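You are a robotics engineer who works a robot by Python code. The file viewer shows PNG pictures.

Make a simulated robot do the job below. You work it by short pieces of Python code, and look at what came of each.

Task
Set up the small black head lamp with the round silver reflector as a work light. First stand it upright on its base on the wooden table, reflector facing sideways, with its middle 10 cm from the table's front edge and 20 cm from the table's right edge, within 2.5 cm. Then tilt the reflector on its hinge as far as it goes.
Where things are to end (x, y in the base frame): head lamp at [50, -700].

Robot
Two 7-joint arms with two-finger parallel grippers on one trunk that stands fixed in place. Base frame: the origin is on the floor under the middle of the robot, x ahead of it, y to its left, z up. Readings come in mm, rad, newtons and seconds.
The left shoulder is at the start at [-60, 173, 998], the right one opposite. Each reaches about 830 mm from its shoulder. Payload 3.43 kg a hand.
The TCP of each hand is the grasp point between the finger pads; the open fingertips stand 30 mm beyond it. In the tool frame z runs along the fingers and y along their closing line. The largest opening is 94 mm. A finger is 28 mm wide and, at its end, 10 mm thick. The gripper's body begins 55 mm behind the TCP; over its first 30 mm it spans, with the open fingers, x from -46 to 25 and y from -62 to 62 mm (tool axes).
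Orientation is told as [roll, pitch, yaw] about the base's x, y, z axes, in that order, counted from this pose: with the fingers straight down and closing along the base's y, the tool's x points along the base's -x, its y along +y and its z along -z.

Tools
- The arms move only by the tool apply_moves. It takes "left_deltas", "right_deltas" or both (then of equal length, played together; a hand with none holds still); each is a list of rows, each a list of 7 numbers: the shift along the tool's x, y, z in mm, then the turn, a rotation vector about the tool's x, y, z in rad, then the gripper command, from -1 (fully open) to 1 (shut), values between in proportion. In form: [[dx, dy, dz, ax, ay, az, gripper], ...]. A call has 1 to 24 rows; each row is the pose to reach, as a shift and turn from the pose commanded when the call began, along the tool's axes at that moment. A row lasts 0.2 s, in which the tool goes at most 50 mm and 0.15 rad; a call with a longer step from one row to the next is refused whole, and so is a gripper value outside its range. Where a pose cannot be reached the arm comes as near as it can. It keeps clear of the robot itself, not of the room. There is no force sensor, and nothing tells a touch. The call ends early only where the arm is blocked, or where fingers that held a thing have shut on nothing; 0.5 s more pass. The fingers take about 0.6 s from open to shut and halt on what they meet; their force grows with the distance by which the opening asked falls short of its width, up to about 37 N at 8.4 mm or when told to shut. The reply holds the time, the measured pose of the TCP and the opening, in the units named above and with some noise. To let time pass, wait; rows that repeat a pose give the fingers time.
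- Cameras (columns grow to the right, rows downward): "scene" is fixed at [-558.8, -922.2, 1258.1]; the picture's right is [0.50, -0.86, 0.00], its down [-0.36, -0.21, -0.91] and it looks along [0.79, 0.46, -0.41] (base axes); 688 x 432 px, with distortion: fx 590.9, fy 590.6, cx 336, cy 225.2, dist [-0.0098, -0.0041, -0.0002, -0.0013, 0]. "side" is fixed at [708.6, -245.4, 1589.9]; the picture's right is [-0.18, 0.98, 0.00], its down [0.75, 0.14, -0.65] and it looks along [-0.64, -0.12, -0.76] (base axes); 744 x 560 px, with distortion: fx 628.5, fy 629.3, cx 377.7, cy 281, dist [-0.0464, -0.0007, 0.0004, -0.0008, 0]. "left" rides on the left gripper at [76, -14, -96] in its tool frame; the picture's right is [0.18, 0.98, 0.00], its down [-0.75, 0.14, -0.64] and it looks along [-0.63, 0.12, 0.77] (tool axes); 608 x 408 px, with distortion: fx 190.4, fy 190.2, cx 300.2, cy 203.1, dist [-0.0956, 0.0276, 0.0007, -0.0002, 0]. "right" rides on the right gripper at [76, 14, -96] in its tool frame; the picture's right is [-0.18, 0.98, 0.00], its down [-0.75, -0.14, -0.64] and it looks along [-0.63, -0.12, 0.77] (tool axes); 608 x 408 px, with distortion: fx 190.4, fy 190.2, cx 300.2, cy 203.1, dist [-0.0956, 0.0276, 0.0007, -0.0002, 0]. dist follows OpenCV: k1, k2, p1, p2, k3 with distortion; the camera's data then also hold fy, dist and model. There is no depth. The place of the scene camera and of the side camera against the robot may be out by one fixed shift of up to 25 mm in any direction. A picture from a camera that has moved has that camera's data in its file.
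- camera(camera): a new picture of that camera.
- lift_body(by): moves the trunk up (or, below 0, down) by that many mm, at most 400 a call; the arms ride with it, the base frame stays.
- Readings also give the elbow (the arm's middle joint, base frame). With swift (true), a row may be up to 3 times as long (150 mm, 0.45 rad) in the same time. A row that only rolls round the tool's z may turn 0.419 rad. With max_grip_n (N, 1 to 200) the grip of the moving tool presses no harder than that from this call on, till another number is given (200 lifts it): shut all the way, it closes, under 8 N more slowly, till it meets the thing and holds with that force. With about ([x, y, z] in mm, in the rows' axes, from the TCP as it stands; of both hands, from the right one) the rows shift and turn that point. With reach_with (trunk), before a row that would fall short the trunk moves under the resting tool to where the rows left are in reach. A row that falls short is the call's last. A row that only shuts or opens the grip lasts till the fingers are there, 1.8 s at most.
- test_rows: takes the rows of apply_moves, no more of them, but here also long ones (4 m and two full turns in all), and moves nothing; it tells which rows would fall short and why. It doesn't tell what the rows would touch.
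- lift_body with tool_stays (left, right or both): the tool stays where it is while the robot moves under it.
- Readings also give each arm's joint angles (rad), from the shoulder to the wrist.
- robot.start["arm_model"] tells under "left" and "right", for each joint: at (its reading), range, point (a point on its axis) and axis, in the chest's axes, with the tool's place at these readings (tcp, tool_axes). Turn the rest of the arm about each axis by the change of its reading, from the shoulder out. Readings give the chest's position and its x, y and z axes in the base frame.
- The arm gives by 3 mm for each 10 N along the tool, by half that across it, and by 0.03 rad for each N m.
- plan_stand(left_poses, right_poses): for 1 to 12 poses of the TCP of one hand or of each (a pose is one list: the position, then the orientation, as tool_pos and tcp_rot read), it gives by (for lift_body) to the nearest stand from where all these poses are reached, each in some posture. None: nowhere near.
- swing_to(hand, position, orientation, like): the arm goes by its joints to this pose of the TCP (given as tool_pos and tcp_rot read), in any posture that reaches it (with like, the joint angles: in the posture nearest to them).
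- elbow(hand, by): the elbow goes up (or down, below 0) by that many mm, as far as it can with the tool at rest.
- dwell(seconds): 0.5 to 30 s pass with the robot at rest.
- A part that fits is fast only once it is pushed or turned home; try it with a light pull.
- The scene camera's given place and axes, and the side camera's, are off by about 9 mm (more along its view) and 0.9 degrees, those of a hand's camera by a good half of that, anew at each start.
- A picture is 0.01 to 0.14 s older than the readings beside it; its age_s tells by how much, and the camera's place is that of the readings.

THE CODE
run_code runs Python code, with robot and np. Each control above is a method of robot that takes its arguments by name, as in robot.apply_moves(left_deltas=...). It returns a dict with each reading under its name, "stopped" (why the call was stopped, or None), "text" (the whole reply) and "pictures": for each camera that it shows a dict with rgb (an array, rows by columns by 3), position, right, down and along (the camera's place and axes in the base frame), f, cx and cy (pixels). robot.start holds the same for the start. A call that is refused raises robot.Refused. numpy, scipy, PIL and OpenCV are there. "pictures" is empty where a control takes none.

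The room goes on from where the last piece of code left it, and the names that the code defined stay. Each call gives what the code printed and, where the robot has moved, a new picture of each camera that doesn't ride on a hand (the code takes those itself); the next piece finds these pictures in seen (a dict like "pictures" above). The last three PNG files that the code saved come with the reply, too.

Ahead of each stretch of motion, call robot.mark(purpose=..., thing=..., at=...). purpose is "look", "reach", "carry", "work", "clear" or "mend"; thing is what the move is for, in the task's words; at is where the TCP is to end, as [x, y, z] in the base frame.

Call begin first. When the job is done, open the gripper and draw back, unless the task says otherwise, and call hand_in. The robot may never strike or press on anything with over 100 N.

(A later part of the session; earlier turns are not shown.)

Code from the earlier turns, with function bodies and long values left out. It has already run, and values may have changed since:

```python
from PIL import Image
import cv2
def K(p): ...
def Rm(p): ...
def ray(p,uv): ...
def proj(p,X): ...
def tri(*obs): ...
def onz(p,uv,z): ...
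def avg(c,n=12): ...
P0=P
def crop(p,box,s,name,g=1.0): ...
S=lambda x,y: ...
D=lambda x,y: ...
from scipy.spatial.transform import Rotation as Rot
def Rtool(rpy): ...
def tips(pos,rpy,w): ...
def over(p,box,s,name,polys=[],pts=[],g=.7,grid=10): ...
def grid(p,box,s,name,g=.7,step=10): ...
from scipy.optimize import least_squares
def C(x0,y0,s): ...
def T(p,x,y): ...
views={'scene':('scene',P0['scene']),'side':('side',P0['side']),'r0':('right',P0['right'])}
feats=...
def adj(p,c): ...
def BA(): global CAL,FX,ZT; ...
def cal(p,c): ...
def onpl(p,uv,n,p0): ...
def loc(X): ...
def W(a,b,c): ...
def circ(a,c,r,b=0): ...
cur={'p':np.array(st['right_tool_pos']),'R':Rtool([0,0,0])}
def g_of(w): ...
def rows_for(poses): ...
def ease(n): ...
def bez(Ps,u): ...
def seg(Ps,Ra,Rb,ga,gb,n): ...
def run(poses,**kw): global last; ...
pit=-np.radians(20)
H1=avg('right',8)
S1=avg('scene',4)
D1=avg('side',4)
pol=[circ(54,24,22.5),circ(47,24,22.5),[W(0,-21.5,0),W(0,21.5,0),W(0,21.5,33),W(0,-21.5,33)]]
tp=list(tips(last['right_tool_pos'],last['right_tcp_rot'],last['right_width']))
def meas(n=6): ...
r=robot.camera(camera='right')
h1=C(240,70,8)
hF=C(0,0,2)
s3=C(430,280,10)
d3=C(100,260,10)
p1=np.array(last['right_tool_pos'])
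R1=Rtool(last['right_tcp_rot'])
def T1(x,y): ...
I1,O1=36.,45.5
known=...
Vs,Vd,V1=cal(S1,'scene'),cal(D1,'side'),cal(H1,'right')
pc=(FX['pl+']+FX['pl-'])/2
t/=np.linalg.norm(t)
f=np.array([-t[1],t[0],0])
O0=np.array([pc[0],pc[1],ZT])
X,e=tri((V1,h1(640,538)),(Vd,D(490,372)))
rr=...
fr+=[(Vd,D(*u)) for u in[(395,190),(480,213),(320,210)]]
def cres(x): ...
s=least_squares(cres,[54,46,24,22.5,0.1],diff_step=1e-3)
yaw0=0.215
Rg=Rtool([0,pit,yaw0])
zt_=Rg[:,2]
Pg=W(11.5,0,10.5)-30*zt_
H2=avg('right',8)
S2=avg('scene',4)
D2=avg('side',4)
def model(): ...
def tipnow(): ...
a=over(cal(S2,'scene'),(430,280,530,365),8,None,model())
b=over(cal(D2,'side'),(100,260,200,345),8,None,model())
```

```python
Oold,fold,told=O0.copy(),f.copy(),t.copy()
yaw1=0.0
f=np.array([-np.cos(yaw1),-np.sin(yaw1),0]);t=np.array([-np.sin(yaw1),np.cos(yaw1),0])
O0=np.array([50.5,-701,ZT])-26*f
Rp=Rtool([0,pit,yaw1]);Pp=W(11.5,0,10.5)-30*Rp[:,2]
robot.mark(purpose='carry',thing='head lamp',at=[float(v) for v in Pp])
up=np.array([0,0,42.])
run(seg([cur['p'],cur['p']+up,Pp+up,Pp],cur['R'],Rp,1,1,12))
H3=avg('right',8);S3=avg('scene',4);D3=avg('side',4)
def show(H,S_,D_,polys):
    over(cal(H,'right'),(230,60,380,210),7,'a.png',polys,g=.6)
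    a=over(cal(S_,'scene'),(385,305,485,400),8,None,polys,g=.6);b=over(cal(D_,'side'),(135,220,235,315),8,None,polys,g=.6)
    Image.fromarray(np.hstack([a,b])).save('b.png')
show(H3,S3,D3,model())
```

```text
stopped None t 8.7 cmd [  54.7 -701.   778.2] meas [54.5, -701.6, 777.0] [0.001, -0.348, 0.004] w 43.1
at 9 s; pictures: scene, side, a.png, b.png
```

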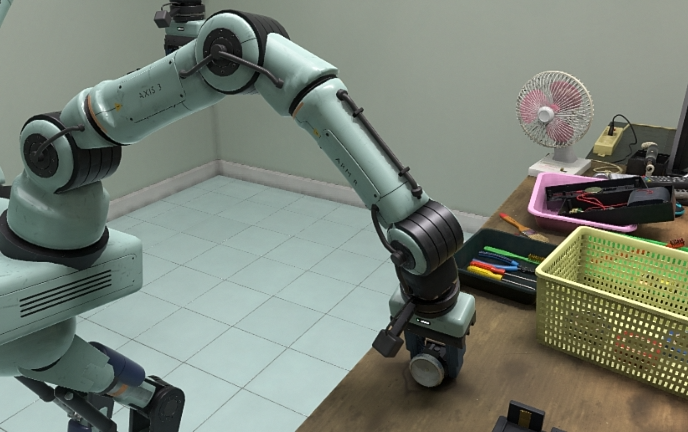

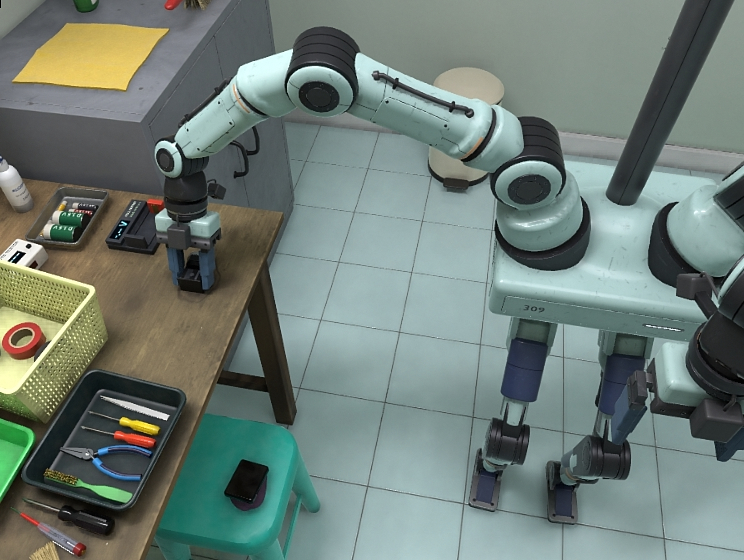

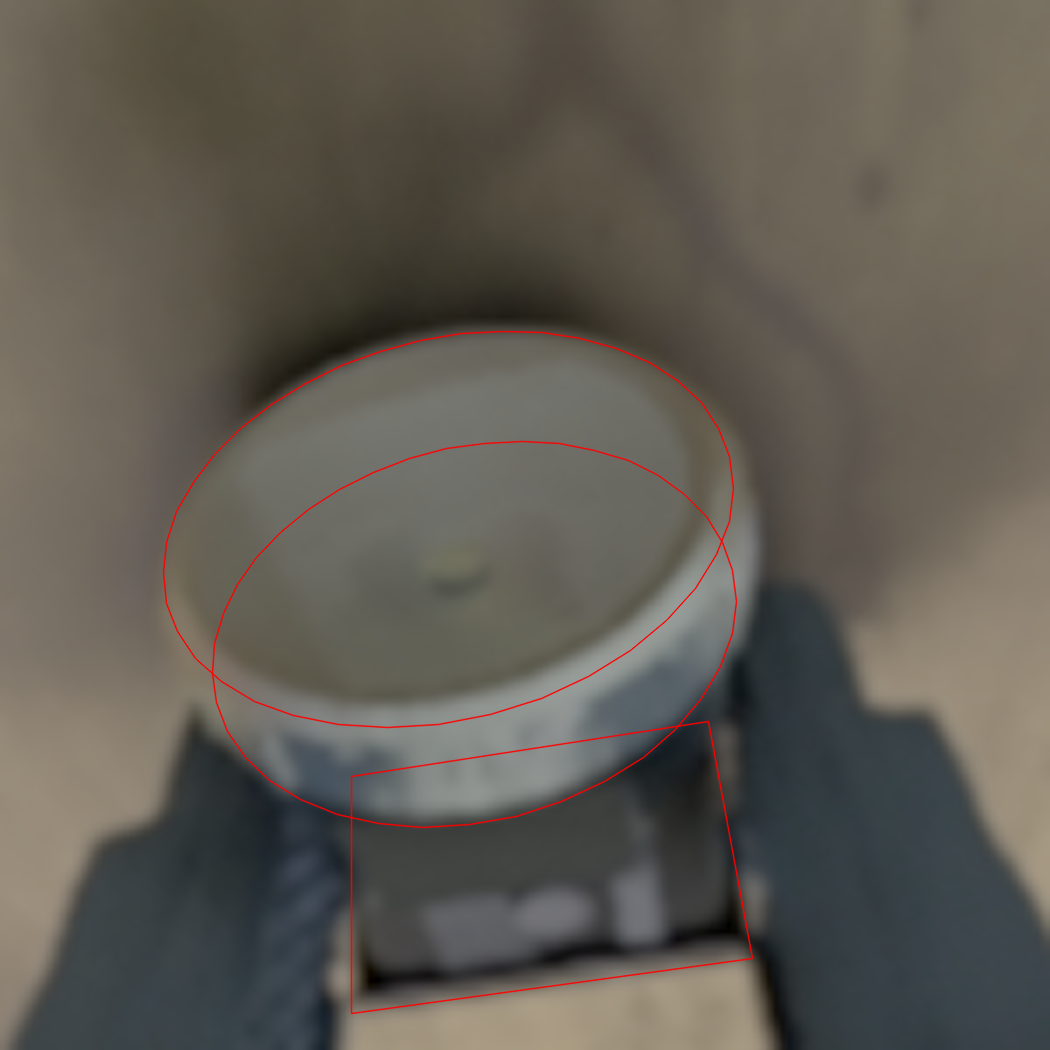

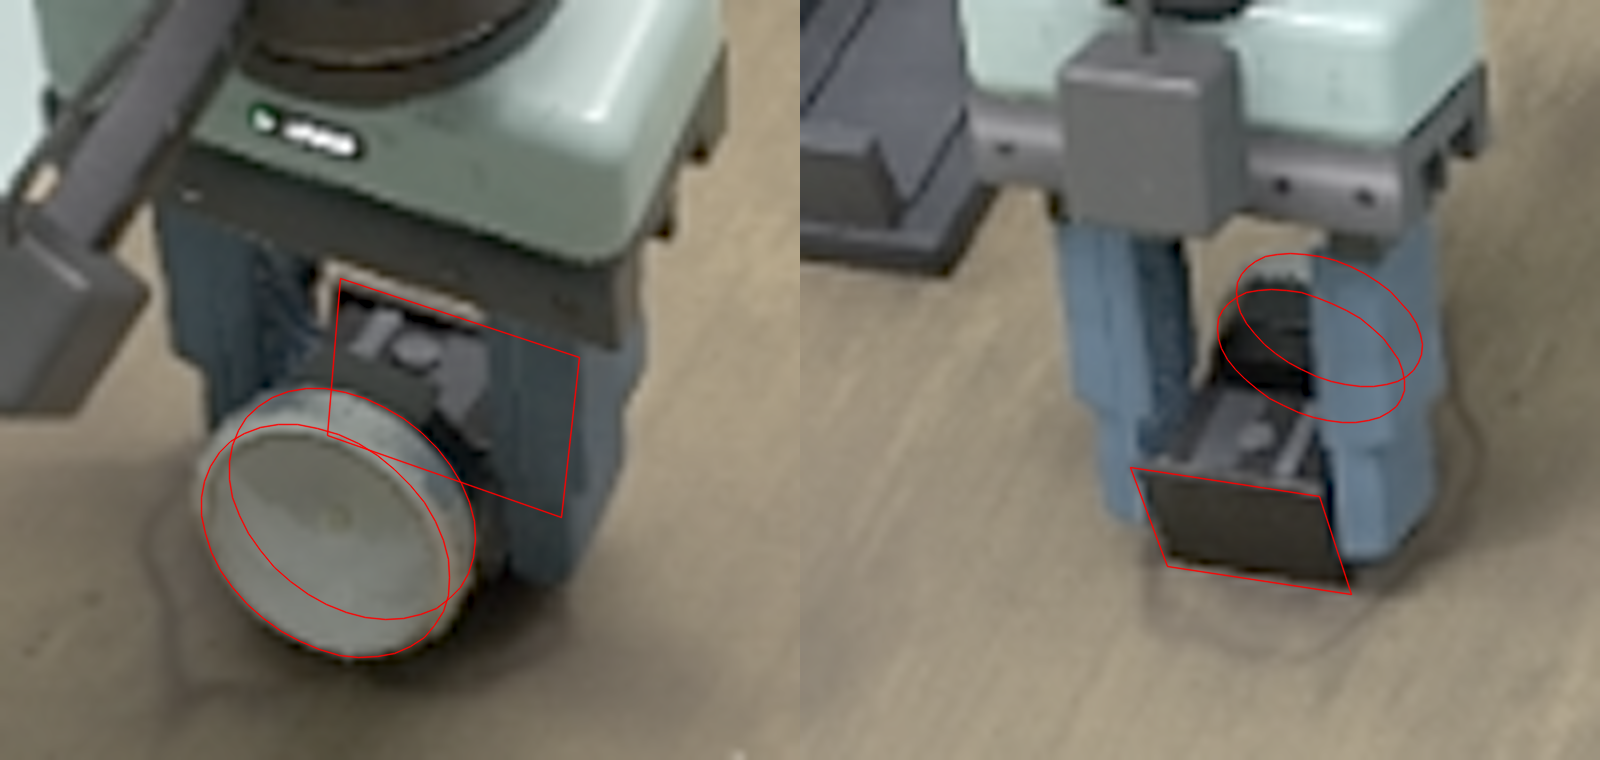

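```python
robot.mark(purpose='clear',thing='head lamp',at=[float(v) for v in cur['p']])
run([(cur['p'],cur['R'],g_of(68))])
pit2=-np.radians(30)
Rh=Rtool([0,pit2,0]);Ph=W(52,0.3,24.8)-21*Rh[:,2]
robot.mark(purpose='reach',thing='reflector',at=[float(v) for v in Ph])
run(seg([cur['p'],Ph],cur['R'],Rh,g_of(68),g_of(68),7))
H4=avg('right',8);S4=avg('scene',8);D4=avg('side',12)
show(H4,S4,D4,model())
crop(D4,(165,245,225,305),14,'c.png',.45);None
```

```text
stopped None t 9.2 cmd [  54.7 -701.   778.2] meas [54.5, -701.7, 776.9] [0.001, -0.348, 0.004] w 68.2
stopped None t 11.0 cmd [  14.  -700.7  782.5] meas [16.2, -699.6, 780.9] [-0.001, -0.521, 0.001] w 68.2
at 11 s; pictures: scene, side, a.png, b.png, c.png
```

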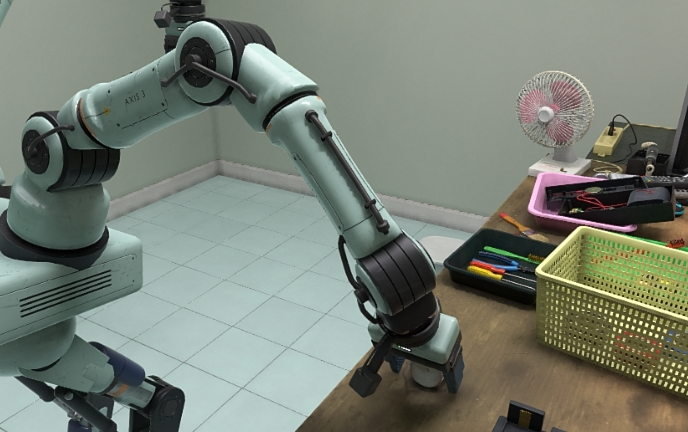

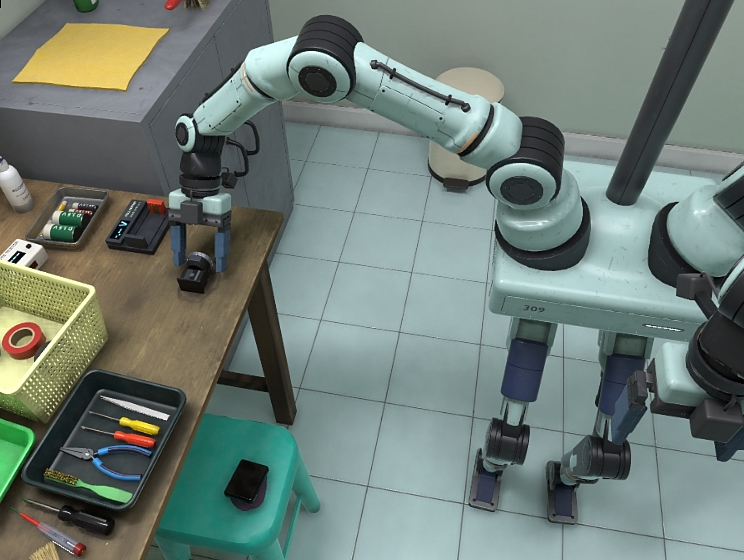

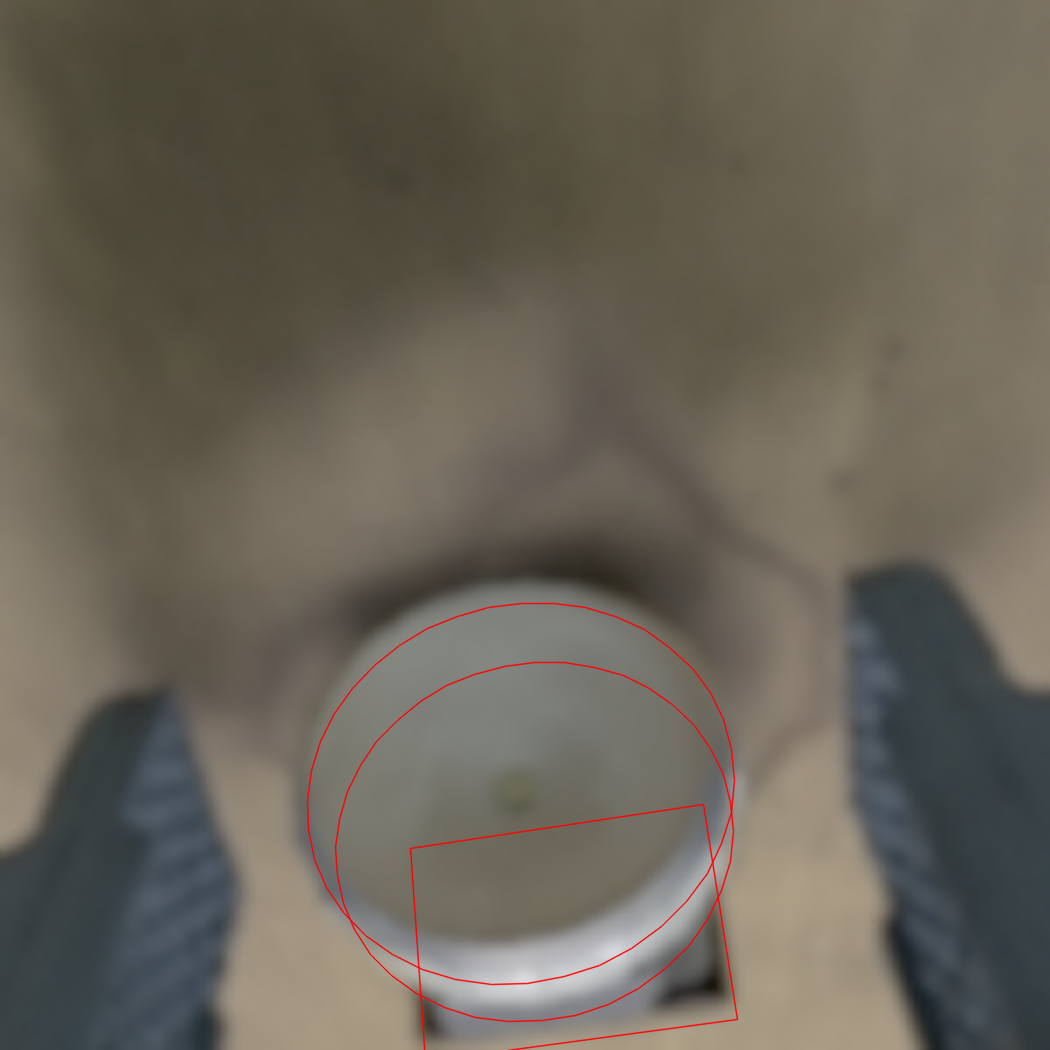

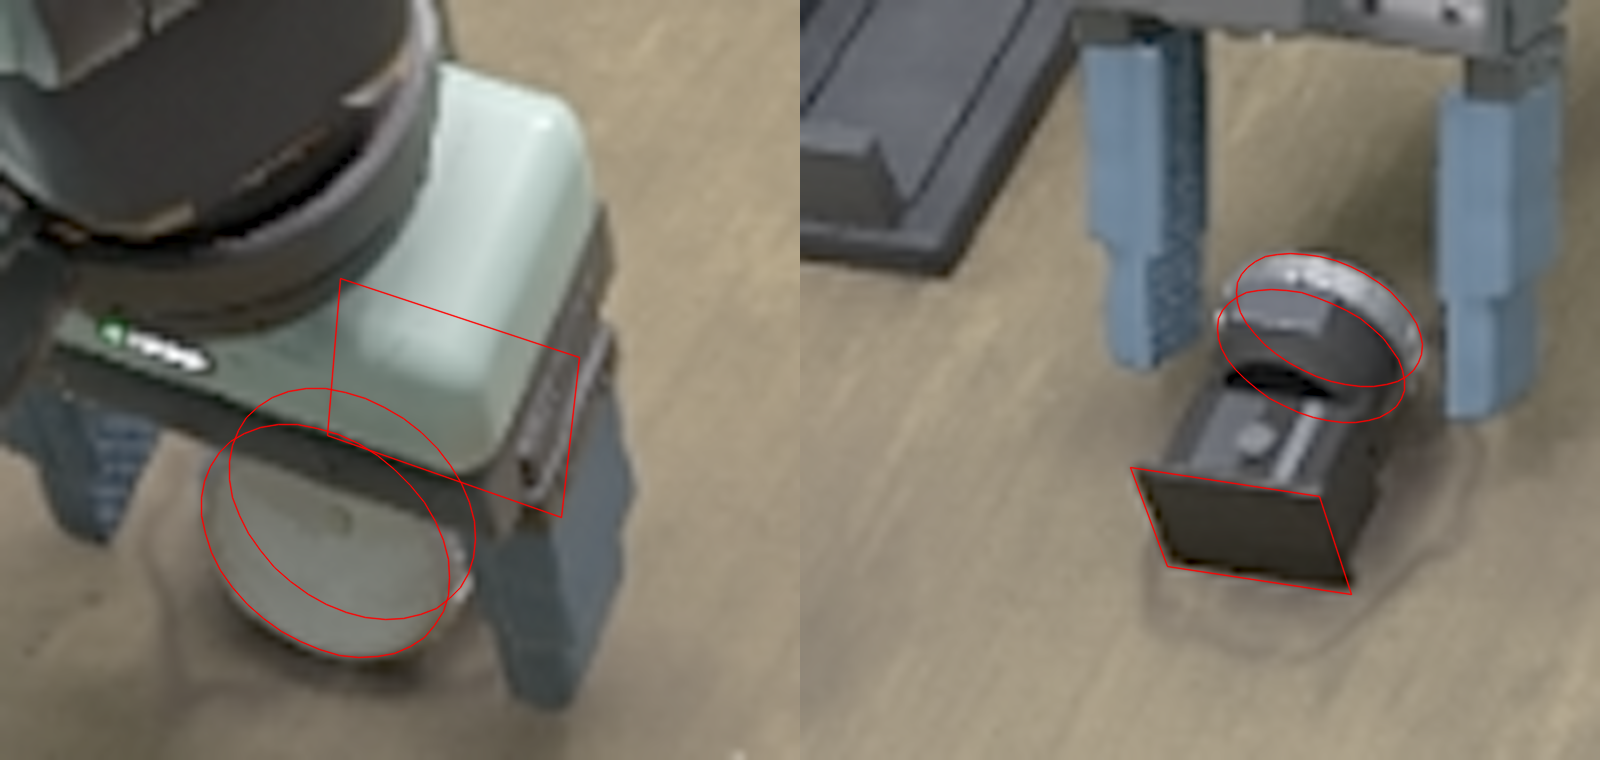

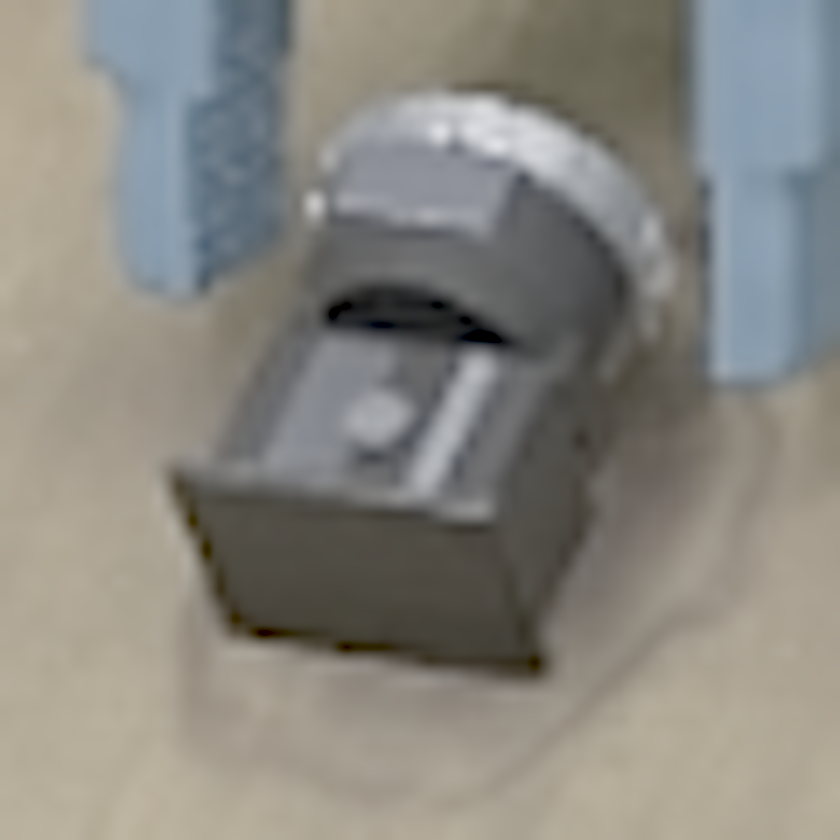

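```python
Vd4=cal(D4,'side');d4=C(165,245,14)
print('plate foot',loc(onz(Vd4,d4(230,632),ZT)),loc(onz(Vd4,d4(546,676),ZT)))
print('plate top',loc(onz(Vd4,d4(168,470),ZT+33)),loc(onz(Vd4,d4(497,522),ZT+33)))
print('body front foot',loc(onz(Vd4,d4(597,512),ZT)))
for uv in[(583,440),(595,420),(565,345),(605,450)]: print(uv,[loc(onpl(Vd4,d4(*uv),t,W(0,b,0))) for b in(17,19.5,22)])
Vd0=cal(P0['side'],'side')
for uv in[(525,440),(528,400),(490,372)]:
    for b in(19.5,22):
        X=onpl(Vd0,D(*uv),told,Oold+b*told)-Oold;print(uv,b,round(X@fold,1),round(X[2],1))
def stretch(p,box,s,lo,hi):
    a=p['f32'][box[1]:box[3],box[0]:box[2]].astype(np.float32);a=cv2.resize(a,None,fx=s,fy=s,interpolation=cv2.INTER_LANCZOS4)
    return (255*np.clip((a-lo)/(hi-lo),0,1)).astype(np.uint8)
Image.fromarray(np.hstack([stretch(D4,(172,248,220,298),16,5,70),stretch(P0['side'],(135,285,183,335),16,5,70)])).save('a.png')
print(H4['position'],cur['p']+cur['R']@np.array([76,14,-96]))
```

```text
plate foot [  1.4 -20.9  -0. ] [ 2.2 20.9 -0. ]
plate top [ -0.1 -20.2  33. ] [-0.4 22.9 33. ]
body front foot [28.9 17.5 -0. ]
(583, 440) [array([31.5, 17. , 10.9]), array([27.7, 19.5, 15.8]), array([23.9, 22. , 20.6])]
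(595, 420) [array([35.4, 17. , 10.4]), array([31.6, 19.5, 15.2]), array([27.8, 22. , 20. ])]
(565, 345) [array([34. , 17. , 26.2]), array([30.2, 19.5, 31. ]), array([26.4, 22. , 35.7])]
(605, 450) [array([35.5, 17. ,  4.4]), array([31.7, 19.5,  9.3]), array([27.9, 22. , 14.1])]
(525, 440) 19.5 30.6 9.9
(525, 440) 22 25.7 16.3
(528, 400) 19.5 37.0 12.7
(528, 400) 22 32.0 19.0
(490, 372) 19.5 28.2 31.5
(490, 372) 22 23.3 37.7
[-100.  -686.6  825.2] [ -99.81793069 -686.7         827.65477339]
at 11 s; pictures: a.png
```

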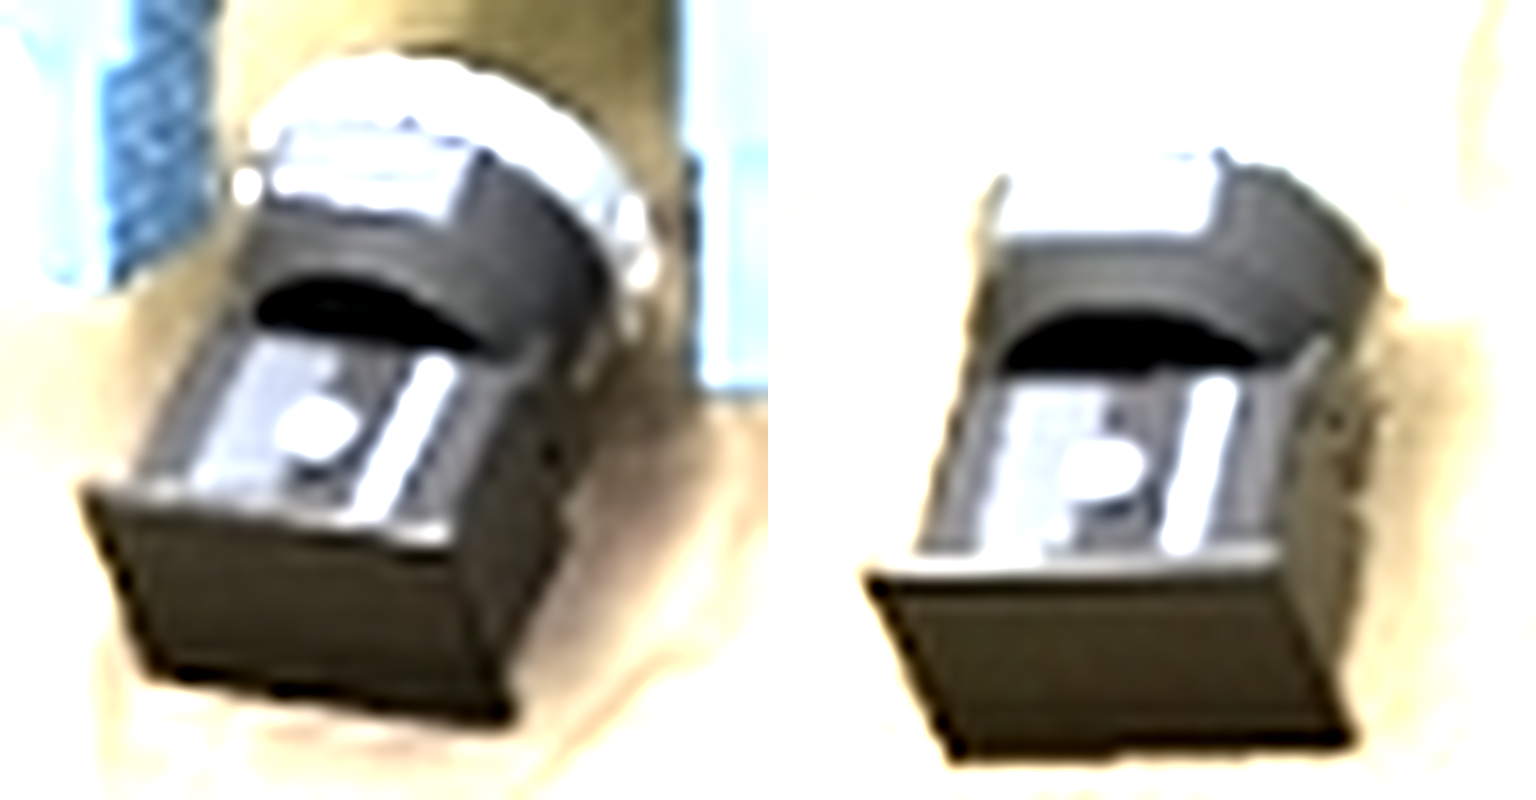

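```python
HG=W(28.5,0,23.5)+np.array([-1,0,1.3])  # in commanded coordinates
Ph0,Rh0=cur['p'].copy(),cur['R'].copy()
def tiltpose(deg,g=1.0,dz=0):
    Q=Rot.from_rotvec([0,np.radians(deg),0]).as_matrix()
    return (HG+Q@(Ph0-HG)+np.array([0,0,dz]),Q@Rh0,g)
robot.mark(purpose='reach',thing='reflector',at=[float(v) for v in Ph0])
run([tiltpose(0)],max_grip_n=20)
H5=avg('right',6);D5=avg('side',6)
assert 40<last['right_width']<50
robot.mark(purpose='work',thing='reflector',at=[float(v) for v in tiltpose(30)[0]])
run([tiltpose(30*u) for u in ease(9)])
H6=avg('right',8);S6=avg('scene',8);D6=avg('side',8)
def modelt(deg,hf=28.5,hz=23.5):
    Q=Rot.from_rotvec(t*np.radians(deg)).as_matrix();h=W(hf,0,hz)
    return [[h+Q@(x-h) for x in c] for c in(circ(56.5,24,22),circ(46,24,22))]+[[W(0,-21.5,0),W(0,21.5,0),W(0,21.5,33),W(0,-21.5,33)]]
show(H6,S6,D6,modelt(30))
Image.fromarray(np.hstack([grid(h,(245,105,365,225),6,None,.6) for h in(H5,H6)])).save('a.png')
```

```text
stopped None t 12.5 cmd [  14.  -700.7  782.5] meas [14.9, -700.9, 782.3] [-0.001, -0.521, 0.001] w 42.9
stopped None t 14.7 cmd [  27.5 -700.7  796.6] meas [26.5, -701.0, 796.2] [0.0, -0.003, 0.0] w 42.9
at 15 s; pictures: scene, side, b.png, a.png
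```

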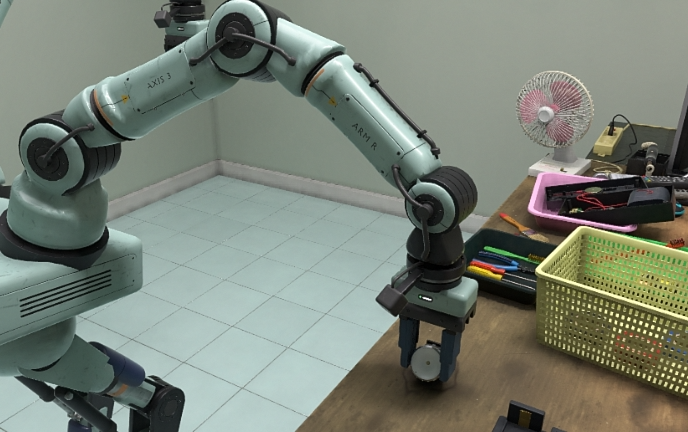

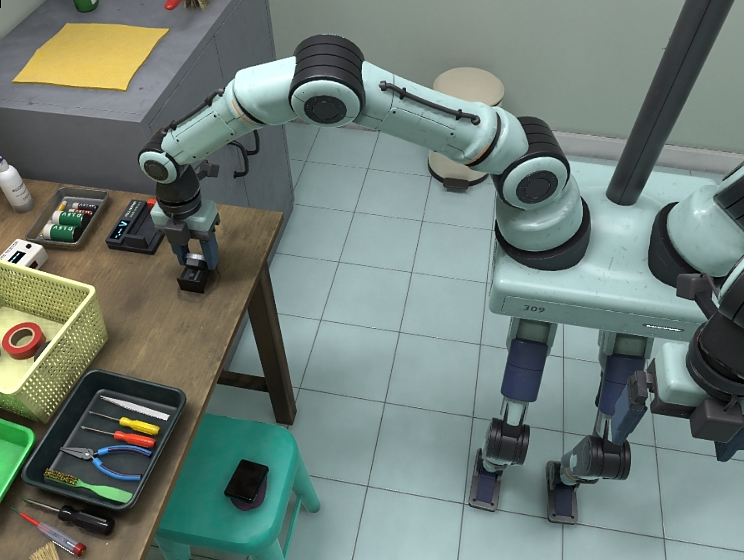

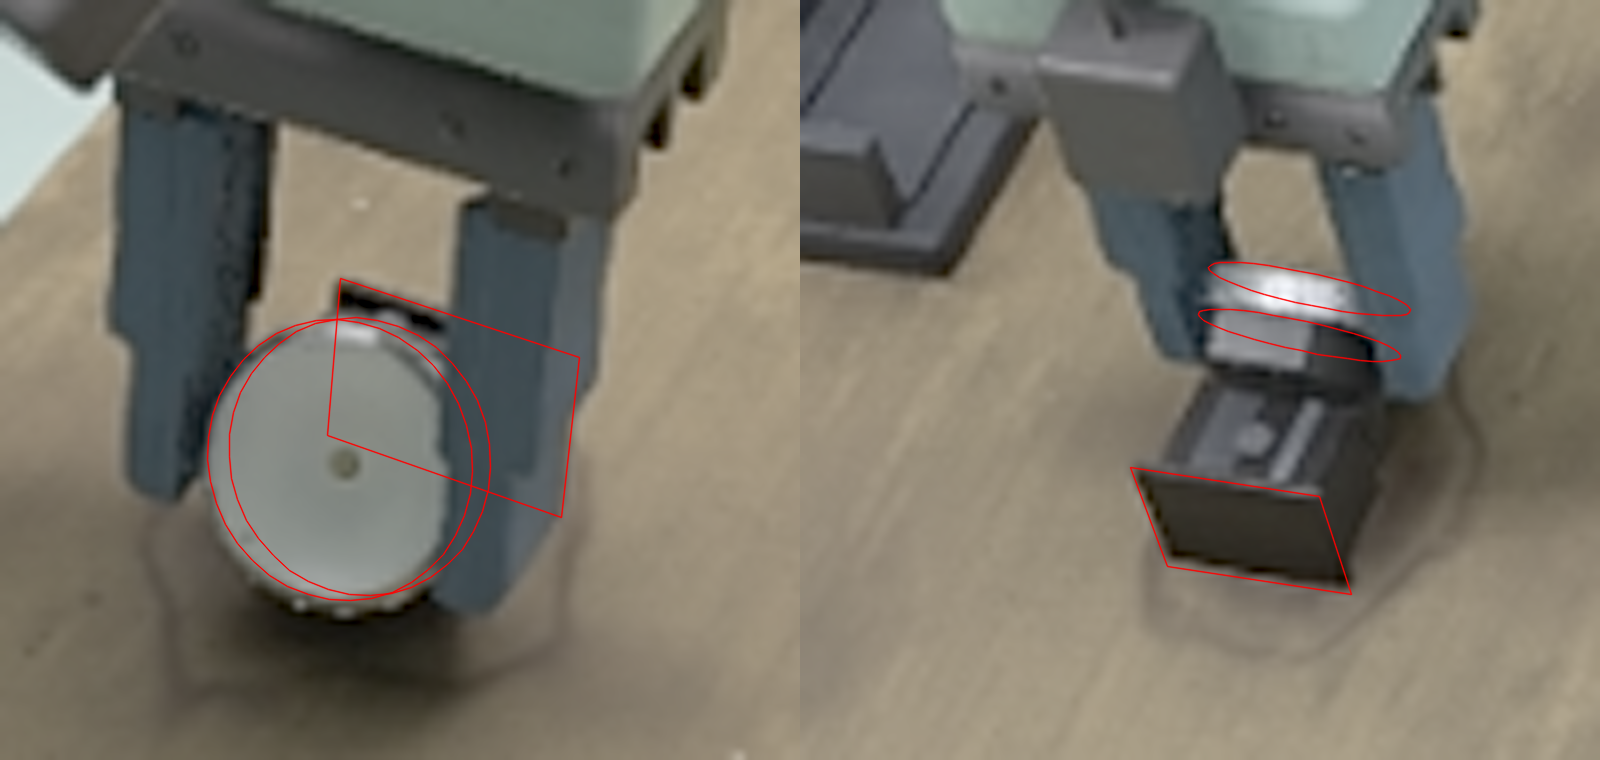

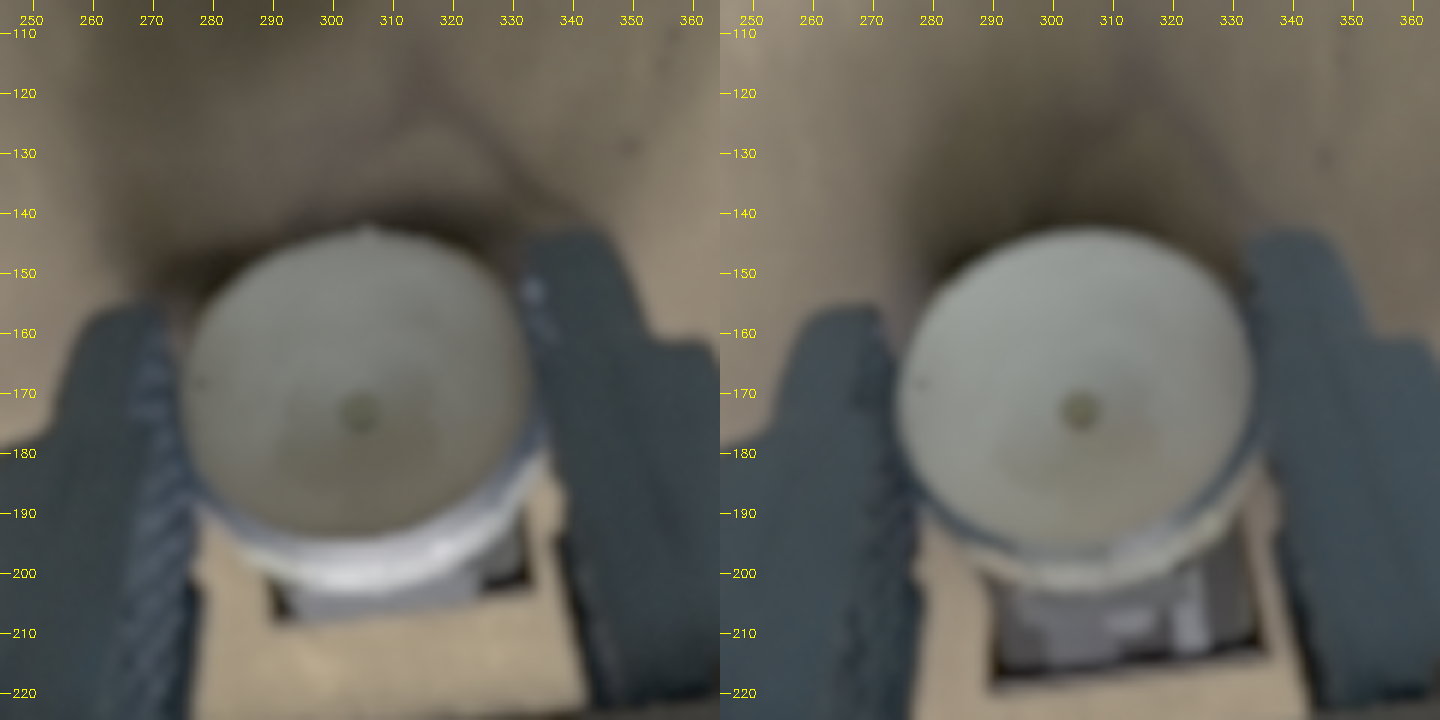

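```python
robot.mark(purpose='work',thing='reflector',at=[float(v) for v in tiltpose(44)[0]])
run([tiltpose(30+14*u) for u in ease(5)])
H7=avg('right',8);S7=avg('scene',8);D7=avg('side',8)
show(H7,S7,D7,modelt(44))
Image.fromarray(np.hstack([grid(h,(245,115,365,235),6,None,.6) for h in(H6,H7)])).save('a.png')
Image.fromarray(np.hstack([grid(h,(170,245,220,300),10,None,.5) for h in(D5,D6,D7)])).save('c.png')
```

```text
stopped None t 16.2 cmd [  35.9 -700.7  800.3] meas [36.2, -700.1, 797.9] [-0.003, 0.241, -0.003] w 42.9
at 16 s; pictures: scene, side, b.png, a.png, c.png
```

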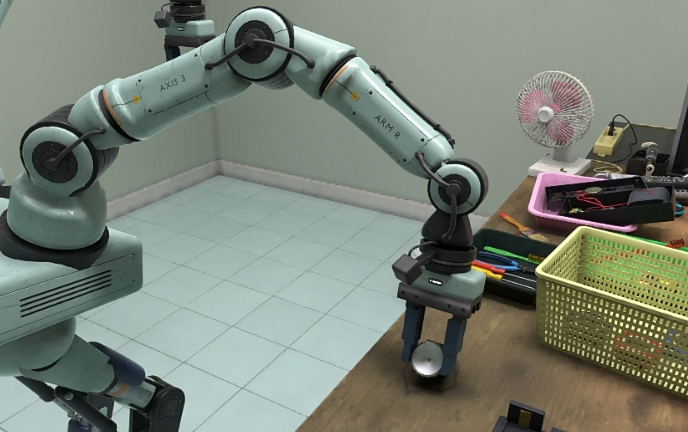

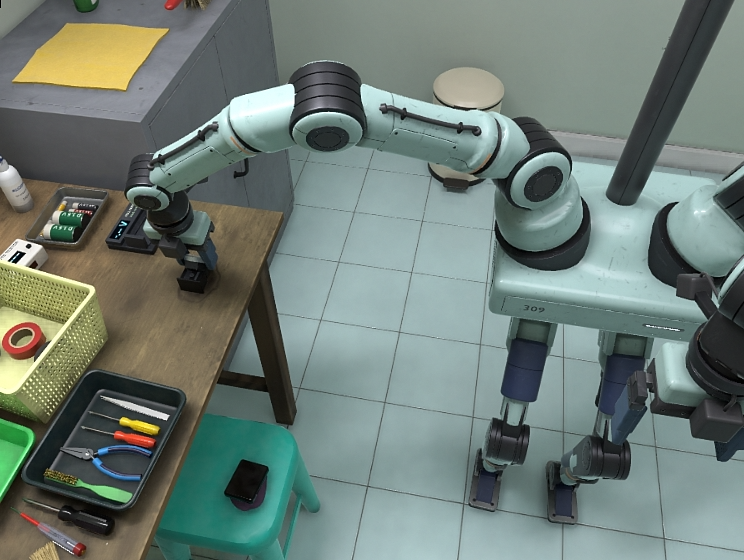

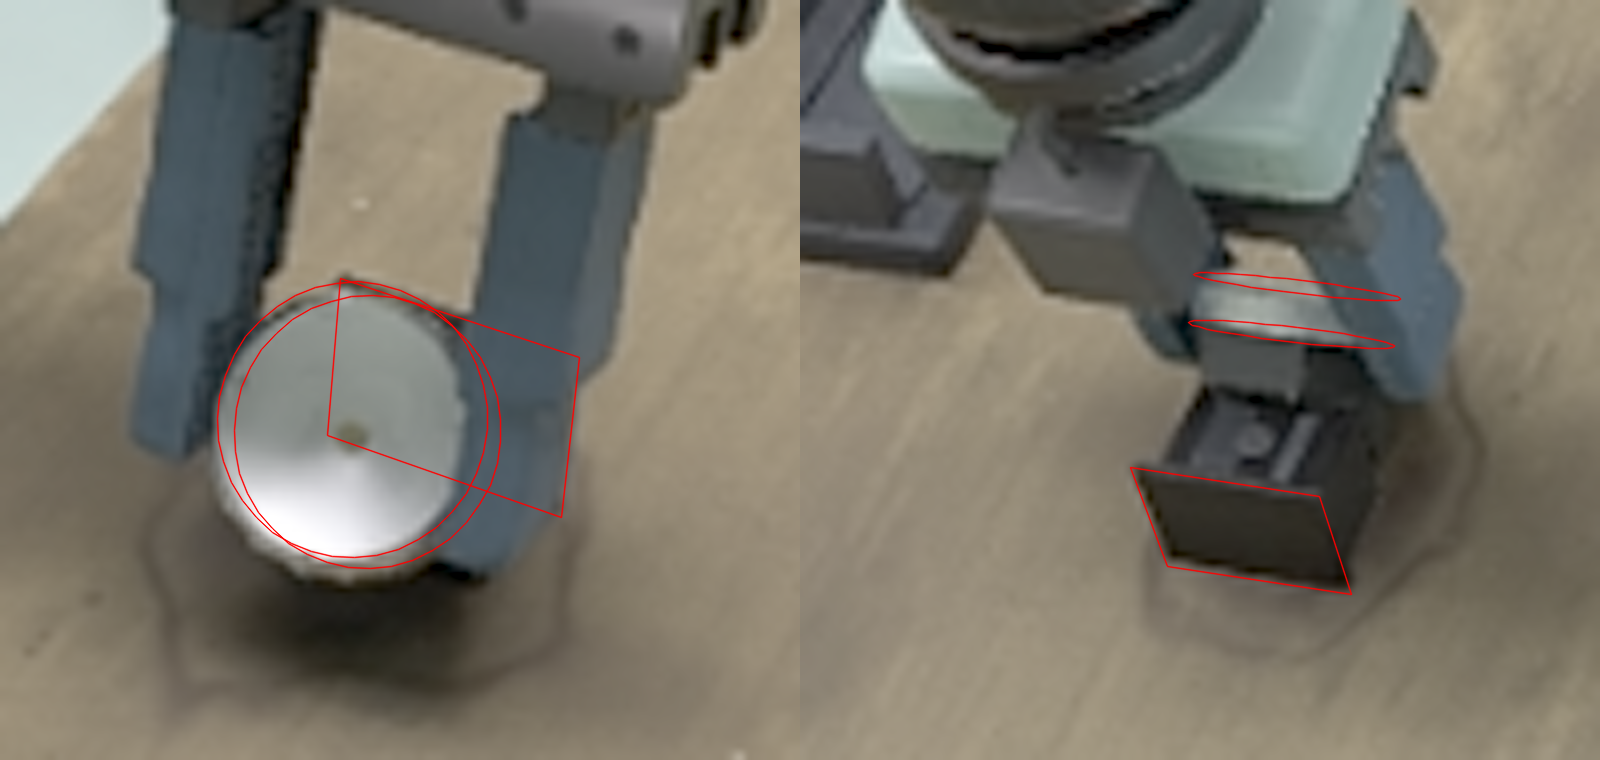

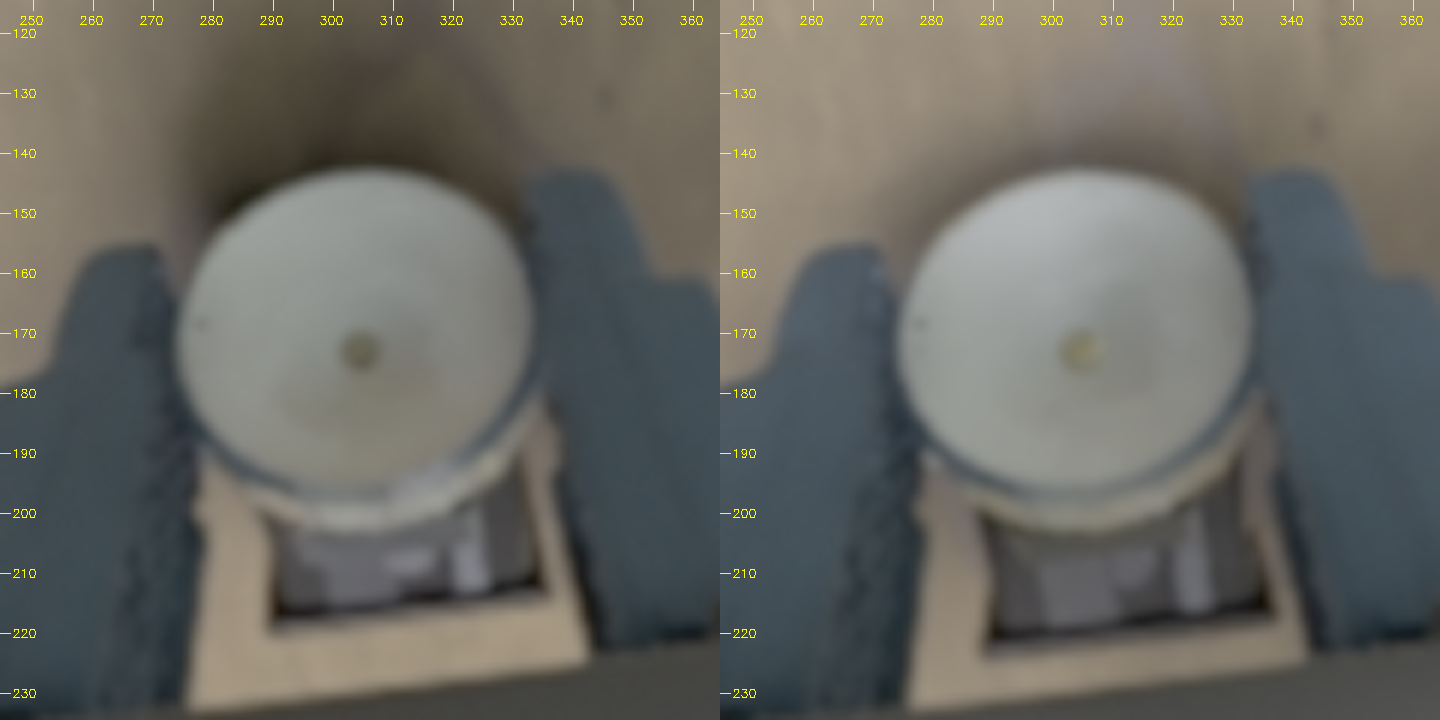

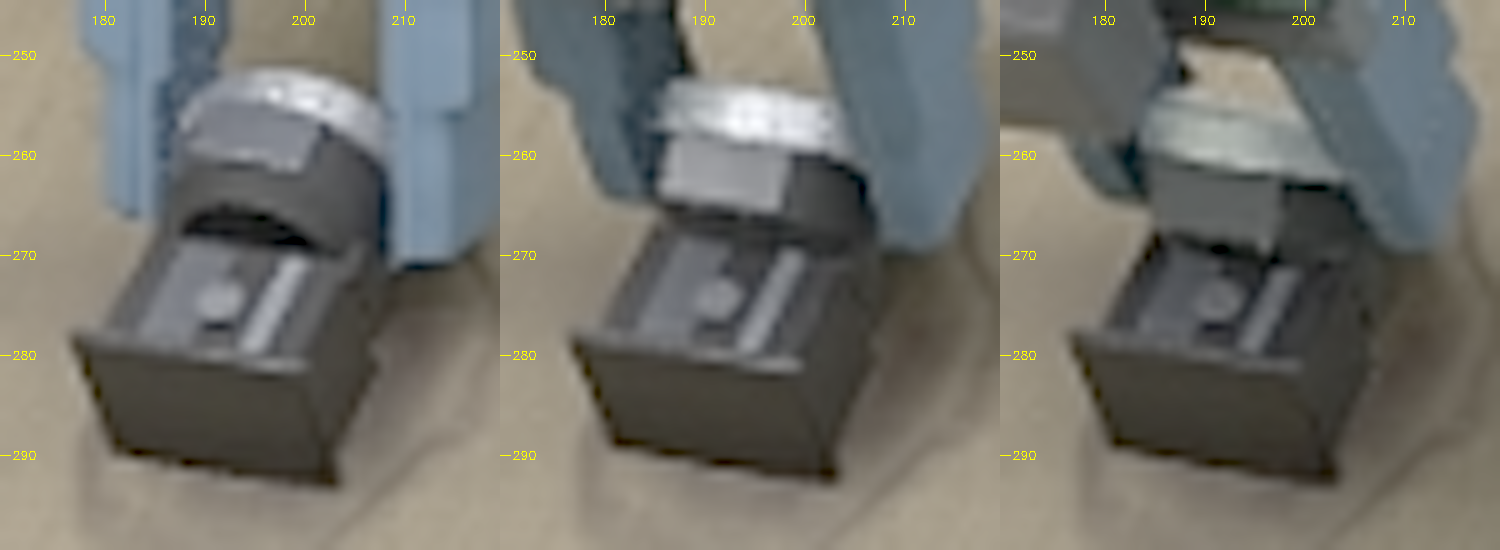

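```python
def plate_edge(h):
    a=h['f32'].mean(2);out=[]
    for u in(293,328):
        col=a[195:232,u-1:u+2].mean(1);g=np.diff(col);i=int(np.argmax(g[:34]));w=g[i-2:i+3].clip(0)
        out.append(round(195+.5+float((np.arange(i-2,i+3)*w).sum()/w.sum()),2))
    return out
V5=cal(H5,'right')
def pred(deg):
    Q=Rot.from_rotvec(-t*np.radians(deg)).as_matrix();h=W(28.5,0,23.5)
    return proj(V5,[h+Q@(W(3,b,33)-h) for b in(-17,17)])[:,1].round(2)
for d,h in((0,H5),(30,H6),(44,H7)): print(d,plate_edge(h),pred(d))
robot.mark(purpose='work',thing='reflector',at=[float(v) for v in tiltpose(57)[0]])
run([tiltpose(44+13*u) for u in ease(5)])
H8=avg('right',8);S8=avg('scene',8);D8=avg('side',8)
print(57,plate_edge(H8),pred(57))
show(H8,S8,D8,modelt(57))
Image.fromarray(np.hstack([grid(h,(245,115,365,235),6,None,.6) for h in(H7,H8)])).save('a.png')
Image.fromarray(np.hstack([grid(h,(170,245,220,300),10,None,.5) for h in(D6,D7,D8)])).save('c.png')
```

```text
0 [208.86, 203.95] [207.07 202.3 ]
30 [218.95, 215.36] [216.36 211.47]
44 [224.04, 219.56] [218.62 213.58]
stopped None t 17.6 cmd [  44.3 -700.7  801.9] meas [46.2, -701.5, 803.3] [0.0, 0.468, 0.0] w 42.9
57 [226.09, 221.74] [219.16 213.93]
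at 18 s; pictures: scene, side, b.png, a.png, c.png
```

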